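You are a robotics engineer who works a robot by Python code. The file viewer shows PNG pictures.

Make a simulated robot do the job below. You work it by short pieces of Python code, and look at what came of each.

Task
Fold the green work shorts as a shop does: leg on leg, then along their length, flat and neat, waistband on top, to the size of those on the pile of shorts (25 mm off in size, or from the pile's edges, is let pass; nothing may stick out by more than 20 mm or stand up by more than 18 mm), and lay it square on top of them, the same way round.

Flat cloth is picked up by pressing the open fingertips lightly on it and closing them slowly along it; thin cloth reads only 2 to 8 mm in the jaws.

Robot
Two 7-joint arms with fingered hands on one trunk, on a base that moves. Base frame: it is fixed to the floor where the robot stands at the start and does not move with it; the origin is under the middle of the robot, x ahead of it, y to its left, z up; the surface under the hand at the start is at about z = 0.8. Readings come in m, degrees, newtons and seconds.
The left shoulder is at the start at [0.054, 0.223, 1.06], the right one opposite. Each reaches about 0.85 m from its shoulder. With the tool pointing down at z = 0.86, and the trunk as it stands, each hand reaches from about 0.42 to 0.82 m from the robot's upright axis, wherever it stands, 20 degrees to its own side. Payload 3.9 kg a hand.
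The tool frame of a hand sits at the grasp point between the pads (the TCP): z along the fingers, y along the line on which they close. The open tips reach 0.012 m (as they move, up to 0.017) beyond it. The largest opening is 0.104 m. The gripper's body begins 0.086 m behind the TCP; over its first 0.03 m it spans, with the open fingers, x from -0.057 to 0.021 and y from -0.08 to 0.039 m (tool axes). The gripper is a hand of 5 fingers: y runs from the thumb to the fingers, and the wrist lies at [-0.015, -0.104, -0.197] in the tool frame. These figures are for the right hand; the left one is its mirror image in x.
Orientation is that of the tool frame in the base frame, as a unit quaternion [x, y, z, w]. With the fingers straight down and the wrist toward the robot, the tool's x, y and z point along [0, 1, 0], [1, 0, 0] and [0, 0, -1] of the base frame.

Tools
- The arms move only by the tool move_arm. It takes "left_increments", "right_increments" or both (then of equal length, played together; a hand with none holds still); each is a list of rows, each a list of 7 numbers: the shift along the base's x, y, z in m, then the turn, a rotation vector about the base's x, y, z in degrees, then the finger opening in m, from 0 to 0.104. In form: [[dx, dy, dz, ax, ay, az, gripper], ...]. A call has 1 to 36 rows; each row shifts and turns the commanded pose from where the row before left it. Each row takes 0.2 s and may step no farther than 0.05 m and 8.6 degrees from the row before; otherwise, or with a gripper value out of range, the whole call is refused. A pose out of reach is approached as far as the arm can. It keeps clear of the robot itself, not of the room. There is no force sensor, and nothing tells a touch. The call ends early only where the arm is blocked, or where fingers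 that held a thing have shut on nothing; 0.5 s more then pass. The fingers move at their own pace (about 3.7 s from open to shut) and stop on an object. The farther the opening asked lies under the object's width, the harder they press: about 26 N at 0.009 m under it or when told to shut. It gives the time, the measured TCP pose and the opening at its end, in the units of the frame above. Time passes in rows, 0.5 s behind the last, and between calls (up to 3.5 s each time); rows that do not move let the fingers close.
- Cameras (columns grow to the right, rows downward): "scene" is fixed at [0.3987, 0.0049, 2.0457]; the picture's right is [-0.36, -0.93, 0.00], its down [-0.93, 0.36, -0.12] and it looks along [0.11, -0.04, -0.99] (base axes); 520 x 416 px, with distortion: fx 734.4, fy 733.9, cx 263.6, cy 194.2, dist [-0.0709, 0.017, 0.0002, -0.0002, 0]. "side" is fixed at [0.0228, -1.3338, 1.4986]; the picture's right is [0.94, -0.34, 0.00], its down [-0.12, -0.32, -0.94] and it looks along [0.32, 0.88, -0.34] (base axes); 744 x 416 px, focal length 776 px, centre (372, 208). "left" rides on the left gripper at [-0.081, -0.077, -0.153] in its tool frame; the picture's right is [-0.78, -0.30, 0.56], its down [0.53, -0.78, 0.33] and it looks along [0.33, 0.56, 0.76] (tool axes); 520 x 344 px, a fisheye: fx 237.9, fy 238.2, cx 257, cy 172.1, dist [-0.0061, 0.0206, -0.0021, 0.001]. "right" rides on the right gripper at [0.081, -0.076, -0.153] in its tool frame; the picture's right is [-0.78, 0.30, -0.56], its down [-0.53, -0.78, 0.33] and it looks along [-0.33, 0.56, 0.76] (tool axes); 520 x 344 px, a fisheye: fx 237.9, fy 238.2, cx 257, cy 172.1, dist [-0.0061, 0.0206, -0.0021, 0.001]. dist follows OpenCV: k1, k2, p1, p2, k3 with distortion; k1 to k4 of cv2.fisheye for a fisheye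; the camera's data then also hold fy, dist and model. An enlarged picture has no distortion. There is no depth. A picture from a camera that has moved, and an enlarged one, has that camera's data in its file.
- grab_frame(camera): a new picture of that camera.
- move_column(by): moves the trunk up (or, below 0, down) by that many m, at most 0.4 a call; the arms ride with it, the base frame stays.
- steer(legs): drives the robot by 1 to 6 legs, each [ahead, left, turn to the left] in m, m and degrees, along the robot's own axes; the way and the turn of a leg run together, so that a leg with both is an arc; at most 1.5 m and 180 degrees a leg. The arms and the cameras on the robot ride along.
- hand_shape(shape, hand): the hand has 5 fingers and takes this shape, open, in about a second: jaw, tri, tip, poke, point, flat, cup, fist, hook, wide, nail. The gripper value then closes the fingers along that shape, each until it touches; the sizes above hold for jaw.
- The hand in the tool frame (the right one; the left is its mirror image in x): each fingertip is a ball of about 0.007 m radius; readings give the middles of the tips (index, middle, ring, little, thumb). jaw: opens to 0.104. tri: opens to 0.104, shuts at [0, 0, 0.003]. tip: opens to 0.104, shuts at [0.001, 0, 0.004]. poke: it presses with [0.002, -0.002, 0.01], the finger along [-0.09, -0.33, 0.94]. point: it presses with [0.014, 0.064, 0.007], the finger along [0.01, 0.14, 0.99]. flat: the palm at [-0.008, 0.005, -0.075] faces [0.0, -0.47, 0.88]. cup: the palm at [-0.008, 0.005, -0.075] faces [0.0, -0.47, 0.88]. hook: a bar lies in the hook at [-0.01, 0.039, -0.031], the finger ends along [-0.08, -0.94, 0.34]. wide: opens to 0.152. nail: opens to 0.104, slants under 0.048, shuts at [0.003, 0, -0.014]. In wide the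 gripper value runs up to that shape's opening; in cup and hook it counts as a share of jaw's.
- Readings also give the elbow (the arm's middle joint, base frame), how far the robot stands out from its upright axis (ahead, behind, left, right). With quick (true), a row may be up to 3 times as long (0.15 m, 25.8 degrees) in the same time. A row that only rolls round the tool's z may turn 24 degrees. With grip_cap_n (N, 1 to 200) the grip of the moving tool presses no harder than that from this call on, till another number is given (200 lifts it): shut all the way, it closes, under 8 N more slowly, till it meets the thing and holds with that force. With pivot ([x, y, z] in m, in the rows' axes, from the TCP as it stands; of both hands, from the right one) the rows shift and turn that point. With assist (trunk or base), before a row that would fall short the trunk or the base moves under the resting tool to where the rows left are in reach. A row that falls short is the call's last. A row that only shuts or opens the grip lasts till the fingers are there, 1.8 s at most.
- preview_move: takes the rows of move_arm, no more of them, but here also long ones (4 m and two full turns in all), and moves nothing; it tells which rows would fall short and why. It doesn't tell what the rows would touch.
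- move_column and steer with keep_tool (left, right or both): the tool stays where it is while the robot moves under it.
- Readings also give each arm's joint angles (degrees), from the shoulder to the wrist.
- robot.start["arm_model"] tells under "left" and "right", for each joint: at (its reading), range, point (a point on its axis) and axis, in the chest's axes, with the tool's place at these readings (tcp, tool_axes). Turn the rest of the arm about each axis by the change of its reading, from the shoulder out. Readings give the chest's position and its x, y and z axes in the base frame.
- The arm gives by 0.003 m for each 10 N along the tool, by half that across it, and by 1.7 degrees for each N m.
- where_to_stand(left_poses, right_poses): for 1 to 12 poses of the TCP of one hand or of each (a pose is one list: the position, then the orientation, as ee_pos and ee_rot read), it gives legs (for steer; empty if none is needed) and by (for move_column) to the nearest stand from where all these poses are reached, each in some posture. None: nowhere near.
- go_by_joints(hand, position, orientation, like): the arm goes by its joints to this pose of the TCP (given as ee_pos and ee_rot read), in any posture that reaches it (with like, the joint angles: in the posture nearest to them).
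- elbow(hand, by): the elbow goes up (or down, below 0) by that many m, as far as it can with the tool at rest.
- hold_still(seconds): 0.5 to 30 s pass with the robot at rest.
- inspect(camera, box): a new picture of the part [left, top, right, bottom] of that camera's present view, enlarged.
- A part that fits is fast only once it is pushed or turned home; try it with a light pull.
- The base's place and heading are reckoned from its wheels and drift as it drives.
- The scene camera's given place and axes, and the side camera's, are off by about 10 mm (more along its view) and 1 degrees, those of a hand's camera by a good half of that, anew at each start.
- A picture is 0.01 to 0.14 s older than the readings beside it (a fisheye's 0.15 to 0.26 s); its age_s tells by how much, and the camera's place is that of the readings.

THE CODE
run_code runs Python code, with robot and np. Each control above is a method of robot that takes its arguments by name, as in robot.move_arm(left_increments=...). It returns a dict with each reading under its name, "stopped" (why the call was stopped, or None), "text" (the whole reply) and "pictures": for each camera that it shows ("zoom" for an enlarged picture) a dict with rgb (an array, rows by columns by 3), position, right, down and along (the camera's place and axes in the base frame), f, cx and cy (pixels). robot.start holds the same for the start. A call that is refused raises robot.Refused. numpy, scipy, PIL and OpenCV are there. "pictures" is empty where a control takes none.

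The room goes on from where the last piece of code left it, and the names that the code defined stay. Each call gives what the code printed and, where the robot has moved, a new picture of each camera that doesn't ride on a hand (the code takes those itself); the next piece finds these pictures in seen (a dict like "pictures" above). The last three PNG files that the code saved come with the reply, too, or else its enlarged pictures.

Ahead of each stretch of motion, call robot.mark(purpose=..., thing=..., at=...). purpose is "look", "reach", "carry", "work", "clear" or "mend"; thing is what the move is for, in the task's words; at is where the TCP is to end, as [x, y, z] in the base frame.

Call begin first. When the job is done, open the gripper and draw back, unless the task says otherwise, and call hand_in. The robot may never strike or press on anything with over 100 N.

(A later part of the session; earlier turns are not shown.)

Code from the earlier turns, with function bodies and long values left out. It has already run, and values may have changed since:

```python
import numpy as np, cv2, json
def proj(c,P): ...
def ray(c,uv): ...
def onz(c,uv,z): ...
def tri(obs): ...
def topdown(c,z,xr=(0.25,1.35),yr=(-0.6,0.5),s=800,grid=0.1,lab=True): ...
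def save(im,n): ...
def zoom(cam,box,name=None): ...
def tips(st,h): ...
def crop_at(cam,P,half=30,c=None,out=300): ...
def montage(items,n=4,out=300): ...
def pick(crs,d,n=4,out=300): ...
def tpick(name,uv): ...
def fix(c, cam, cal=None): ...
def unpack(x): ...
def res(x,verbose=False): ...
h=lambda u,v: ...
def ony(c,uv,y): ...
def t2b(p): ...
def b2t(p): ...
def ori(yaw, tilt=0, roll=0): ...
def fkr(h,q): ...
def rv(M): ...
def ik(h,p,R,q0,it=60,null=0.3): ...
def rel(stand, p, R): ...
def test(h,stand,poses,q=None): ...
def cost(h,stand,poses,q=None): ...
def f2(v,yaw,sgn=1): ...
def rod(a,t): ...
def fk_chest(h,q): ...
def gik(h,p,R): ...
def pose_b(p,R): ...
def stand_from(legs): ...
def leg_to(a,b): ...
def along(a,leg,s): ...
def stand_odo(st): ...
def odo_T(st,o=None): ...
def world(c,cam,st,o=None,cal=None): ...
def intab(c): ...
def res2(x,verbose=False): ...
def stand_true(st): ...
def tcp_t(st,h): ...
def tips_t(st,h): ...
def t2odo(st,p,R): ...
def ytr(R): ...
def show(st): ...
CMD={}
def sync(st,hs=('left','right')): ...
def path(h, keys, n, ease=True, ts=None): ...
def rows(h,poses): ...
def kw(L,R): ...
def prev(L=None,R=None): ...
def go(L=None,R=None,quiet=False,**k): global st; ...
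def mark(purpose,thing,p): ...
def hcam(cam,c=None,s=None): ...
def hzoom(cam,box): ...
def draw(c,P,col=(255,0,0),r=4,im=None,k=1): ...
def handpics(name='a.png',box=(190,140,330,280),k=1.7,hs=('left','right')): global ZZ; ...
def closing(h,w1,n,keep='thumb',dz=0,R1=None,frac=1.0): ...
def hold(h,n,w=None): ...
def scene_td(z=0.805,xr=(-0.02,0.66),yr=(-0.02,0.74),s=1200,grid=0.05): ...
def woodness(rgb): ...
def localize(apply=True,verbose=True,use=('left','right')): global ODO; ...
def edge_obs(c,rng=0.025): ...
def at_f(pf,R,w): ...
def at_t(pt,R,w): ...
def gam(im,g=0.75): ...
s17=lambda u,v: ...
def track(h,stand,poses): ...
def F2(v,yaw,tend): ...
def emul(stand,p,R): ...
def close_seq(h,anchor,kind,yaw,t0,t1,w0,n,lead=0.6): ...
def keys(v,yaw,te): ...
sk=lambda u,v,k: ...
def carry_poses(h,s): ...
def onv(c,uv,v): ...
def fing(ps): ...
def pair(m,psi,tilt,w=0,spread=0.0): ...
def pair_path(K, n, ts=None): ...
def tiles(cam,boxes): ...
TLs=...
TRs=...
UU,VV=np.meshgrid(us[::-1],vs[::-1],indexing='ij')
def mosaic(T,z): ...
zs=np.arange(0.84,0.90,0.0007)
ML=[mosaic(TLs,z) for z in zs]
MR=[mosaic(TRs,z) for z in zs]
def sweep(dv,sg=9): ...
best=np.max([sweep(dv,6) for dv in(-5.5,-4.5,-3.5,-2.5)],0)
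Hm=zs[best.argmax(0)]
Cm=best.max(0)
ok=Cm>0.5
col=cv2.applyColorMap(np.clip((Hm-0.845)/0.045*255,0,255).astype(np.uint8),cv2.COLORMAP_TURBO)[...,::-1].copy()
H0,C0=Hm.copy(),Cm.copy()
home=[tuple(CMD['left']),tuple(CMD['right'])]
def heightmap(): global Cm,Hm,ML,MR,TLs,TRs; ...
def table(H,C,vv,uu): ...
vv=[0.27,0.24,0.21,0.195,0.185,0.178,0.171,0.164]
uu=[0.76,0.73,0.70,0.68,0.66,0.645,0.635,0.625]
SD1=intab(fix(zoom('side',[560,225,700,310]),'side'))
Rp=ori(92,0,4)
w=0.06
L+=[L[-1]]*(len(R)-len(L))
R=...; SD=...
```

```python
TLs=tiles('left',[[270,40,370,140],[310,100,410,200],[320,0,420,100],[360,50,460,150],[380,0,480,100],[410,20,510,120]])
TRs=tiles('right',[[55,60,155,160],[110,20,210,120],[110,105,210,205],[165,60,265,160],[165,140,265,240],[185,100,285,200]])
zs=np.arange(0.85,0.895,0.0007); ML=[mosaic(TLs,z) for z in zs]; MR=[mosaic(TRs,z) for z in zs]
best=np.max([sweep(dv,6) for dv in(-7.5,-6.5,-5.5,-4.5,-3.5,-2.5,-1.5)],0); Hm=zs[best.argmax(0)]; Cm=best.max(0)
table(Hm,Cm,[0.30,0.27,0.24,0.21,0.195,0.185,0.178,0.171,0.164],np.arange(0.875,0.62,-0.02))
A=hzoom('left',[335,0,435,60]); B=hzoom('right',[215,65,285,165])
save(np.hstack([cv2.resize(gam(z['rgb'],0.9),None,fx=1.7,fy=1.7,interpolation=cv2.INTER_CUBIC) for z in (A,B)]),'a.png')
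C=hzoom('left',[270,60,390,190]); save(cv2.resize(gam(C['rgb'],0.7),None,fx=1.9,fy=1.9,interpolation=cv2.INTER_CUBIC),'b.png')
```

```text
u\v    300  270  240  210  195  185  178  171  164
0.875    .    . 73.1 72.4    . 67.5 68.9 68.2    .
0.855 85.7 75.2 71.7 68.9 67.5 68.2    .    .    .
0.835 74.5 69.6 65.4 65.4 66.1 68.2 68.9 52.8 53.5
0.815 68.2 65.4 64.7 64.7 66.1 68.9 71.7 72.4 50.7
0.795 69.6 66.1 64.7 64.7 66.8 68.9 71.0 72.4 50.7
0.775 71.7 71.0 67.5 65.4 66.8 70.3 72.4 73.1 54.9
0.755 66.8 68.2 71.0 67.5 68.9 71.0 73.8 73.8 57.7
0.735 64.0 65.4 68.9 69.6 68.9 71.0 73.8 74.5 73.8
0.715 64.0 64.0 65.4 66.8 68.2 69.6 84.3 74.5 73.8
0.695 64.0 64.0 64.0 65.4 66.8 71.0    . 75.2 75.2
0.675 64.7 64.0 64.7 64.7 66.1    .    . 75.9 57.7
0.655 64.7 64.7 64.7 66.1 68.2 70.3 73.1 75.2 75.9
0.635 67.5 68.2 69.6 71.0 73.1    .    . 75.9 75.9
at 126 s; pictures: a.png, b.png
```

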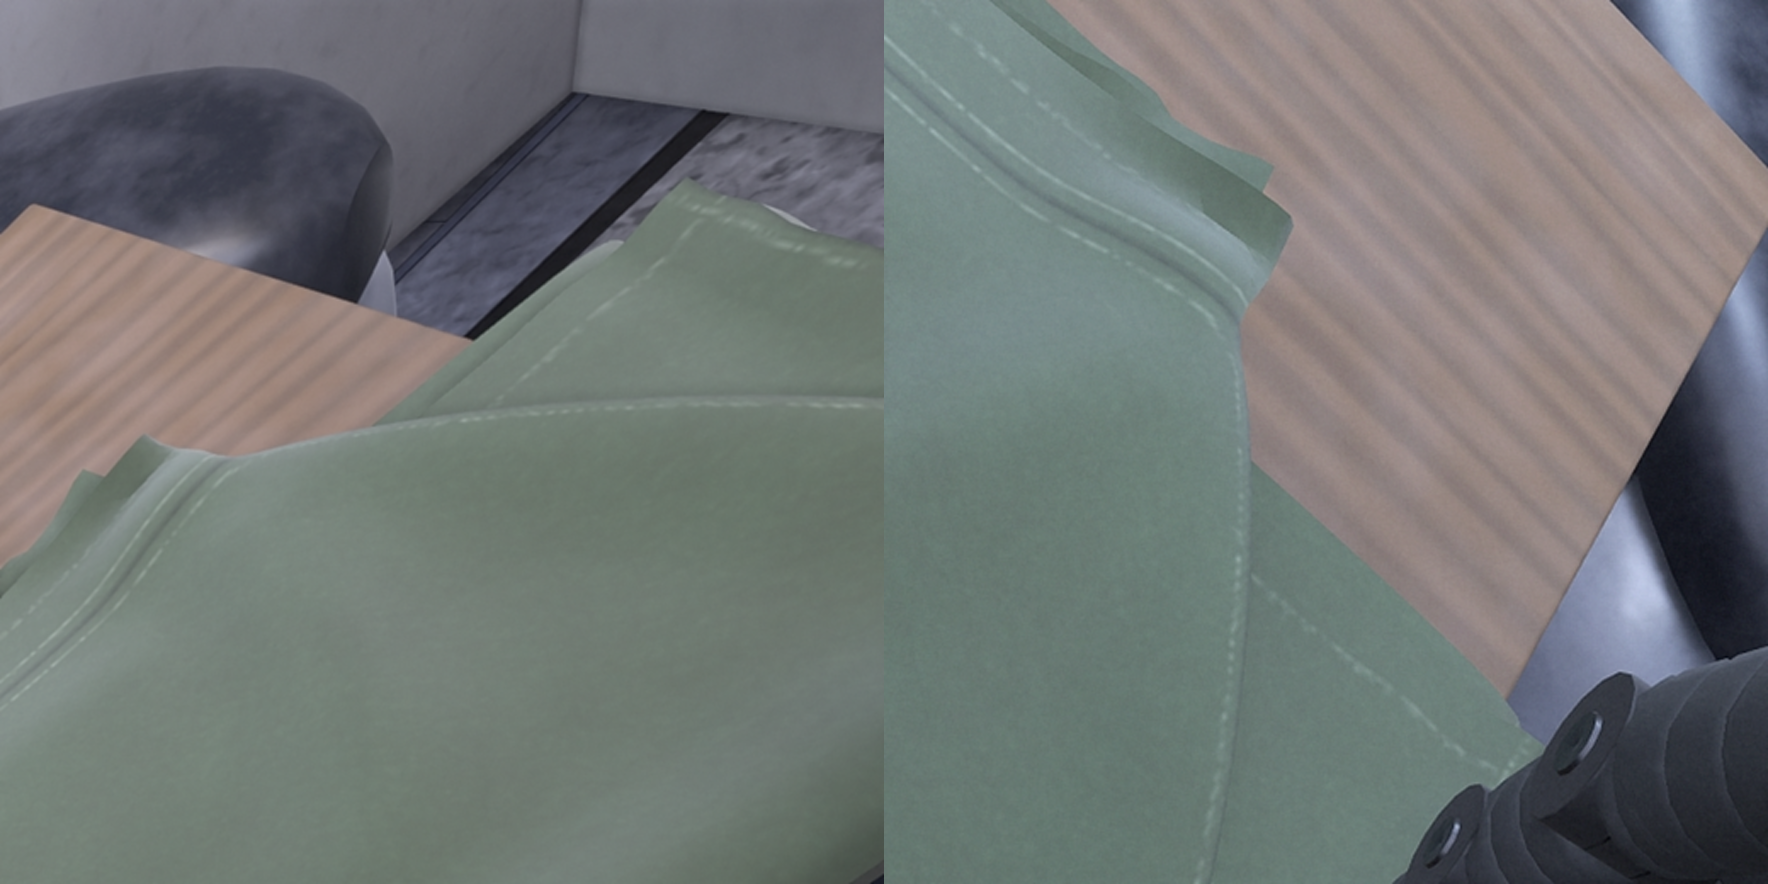

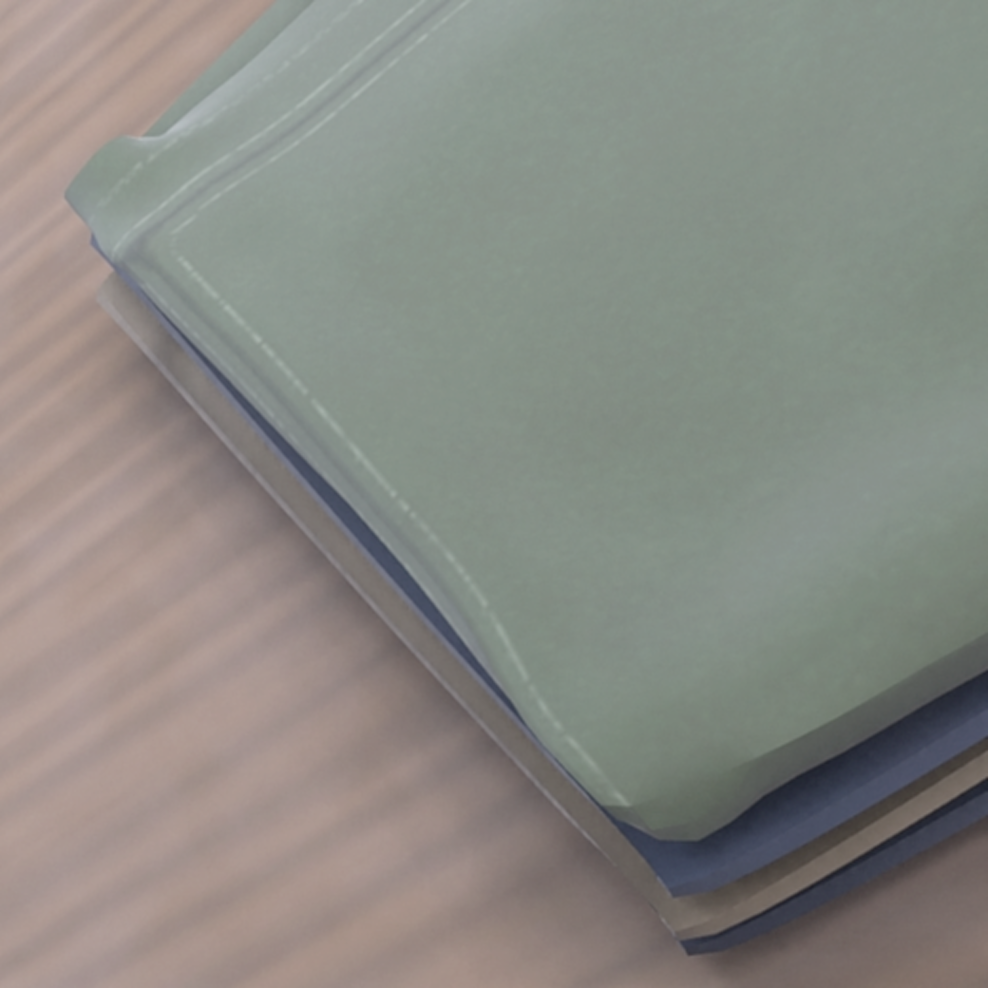

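```python
from PIL import Image
a=robot.grab_frame(camera="scene"); b=robot.grab_frame(camera="side")
Image.fromarray(a["pictures"]["scene"]["rgb"]).resize((1040,832)).save("fin_scene.png")
Image.fromarray(b["pictures"]["side"]["rgb"]).resize((1488,832)).save("fin_side.png")
c=robot.grab_frame(camera="right")
Image.fromarray(c["pictures"]["right"]["rgb"]).resize((1040,688)).save("fin_right.png")
print(c["text"][:600])
```

```text
taken
at 126 s; pictures: fin_scene.png, fin_side.png, fin_right.png
```

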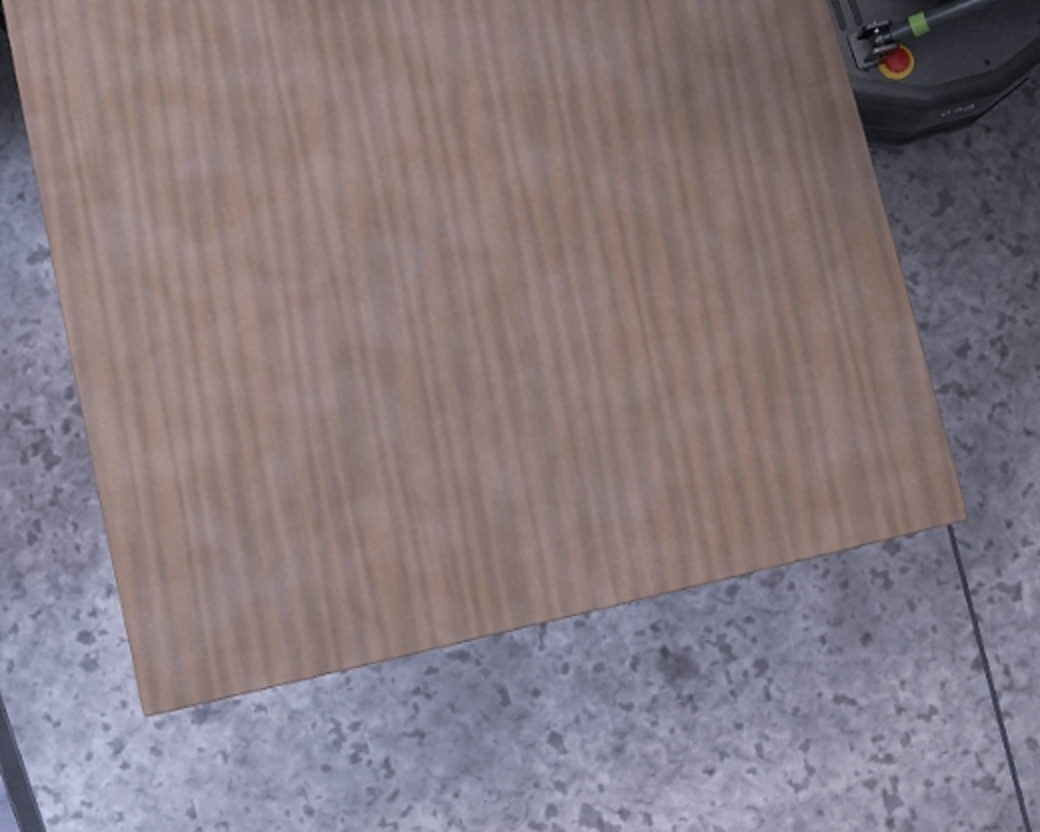

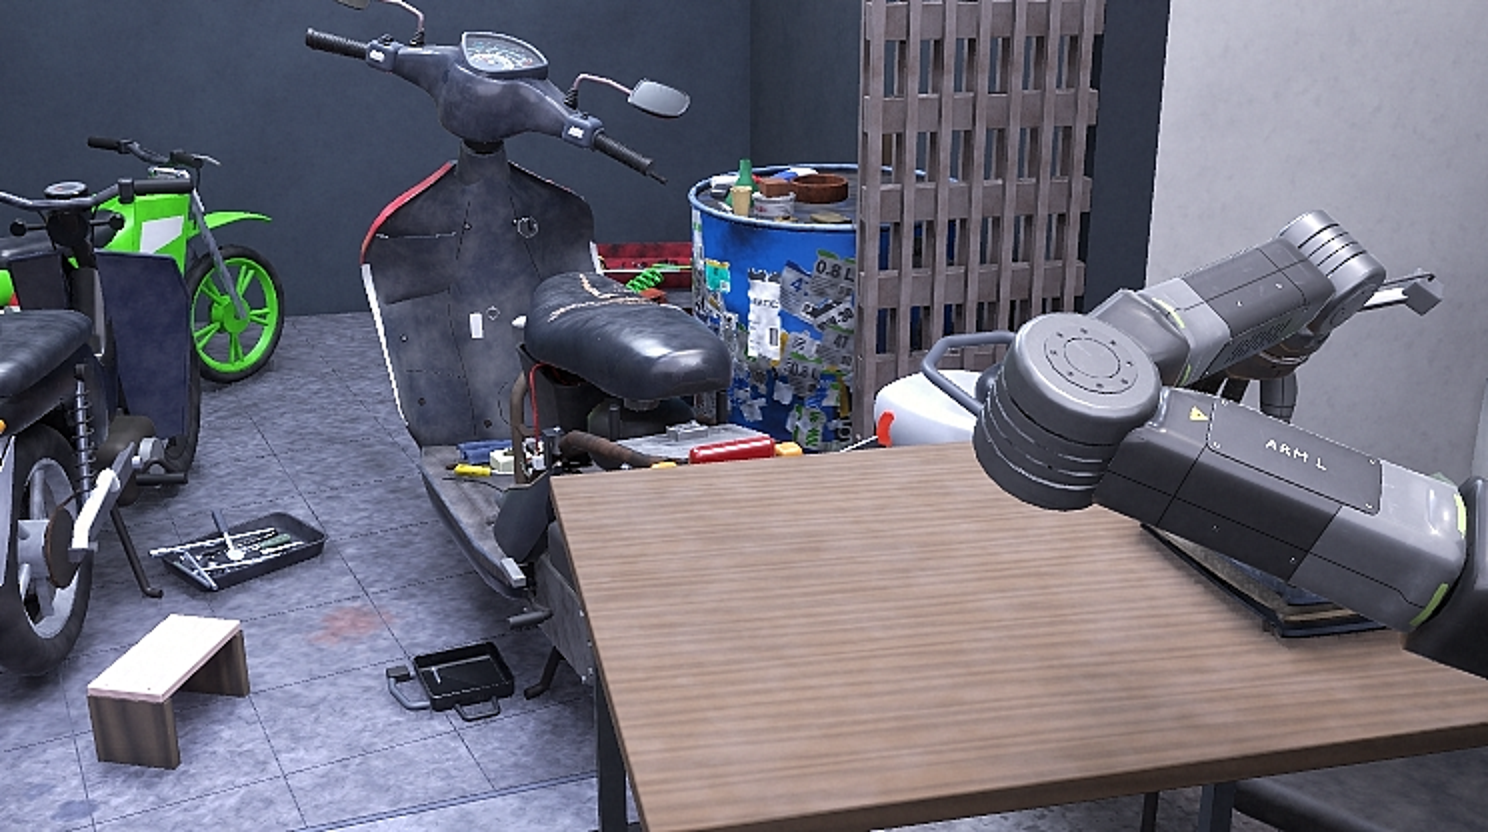

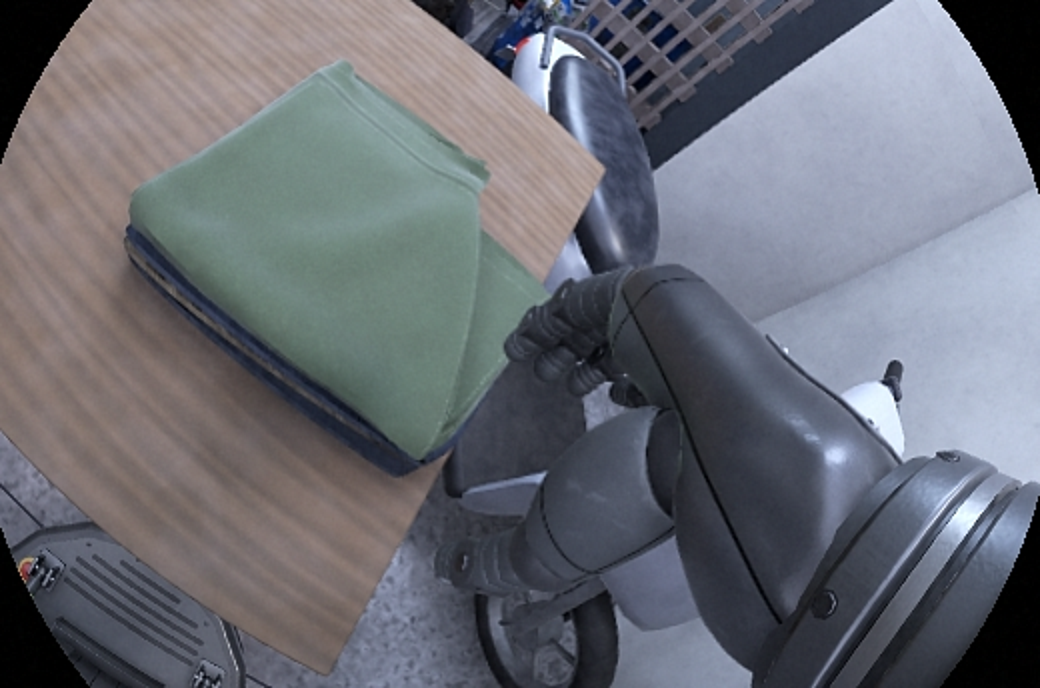

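Request:
hand_in()

```text
Handed in.
```

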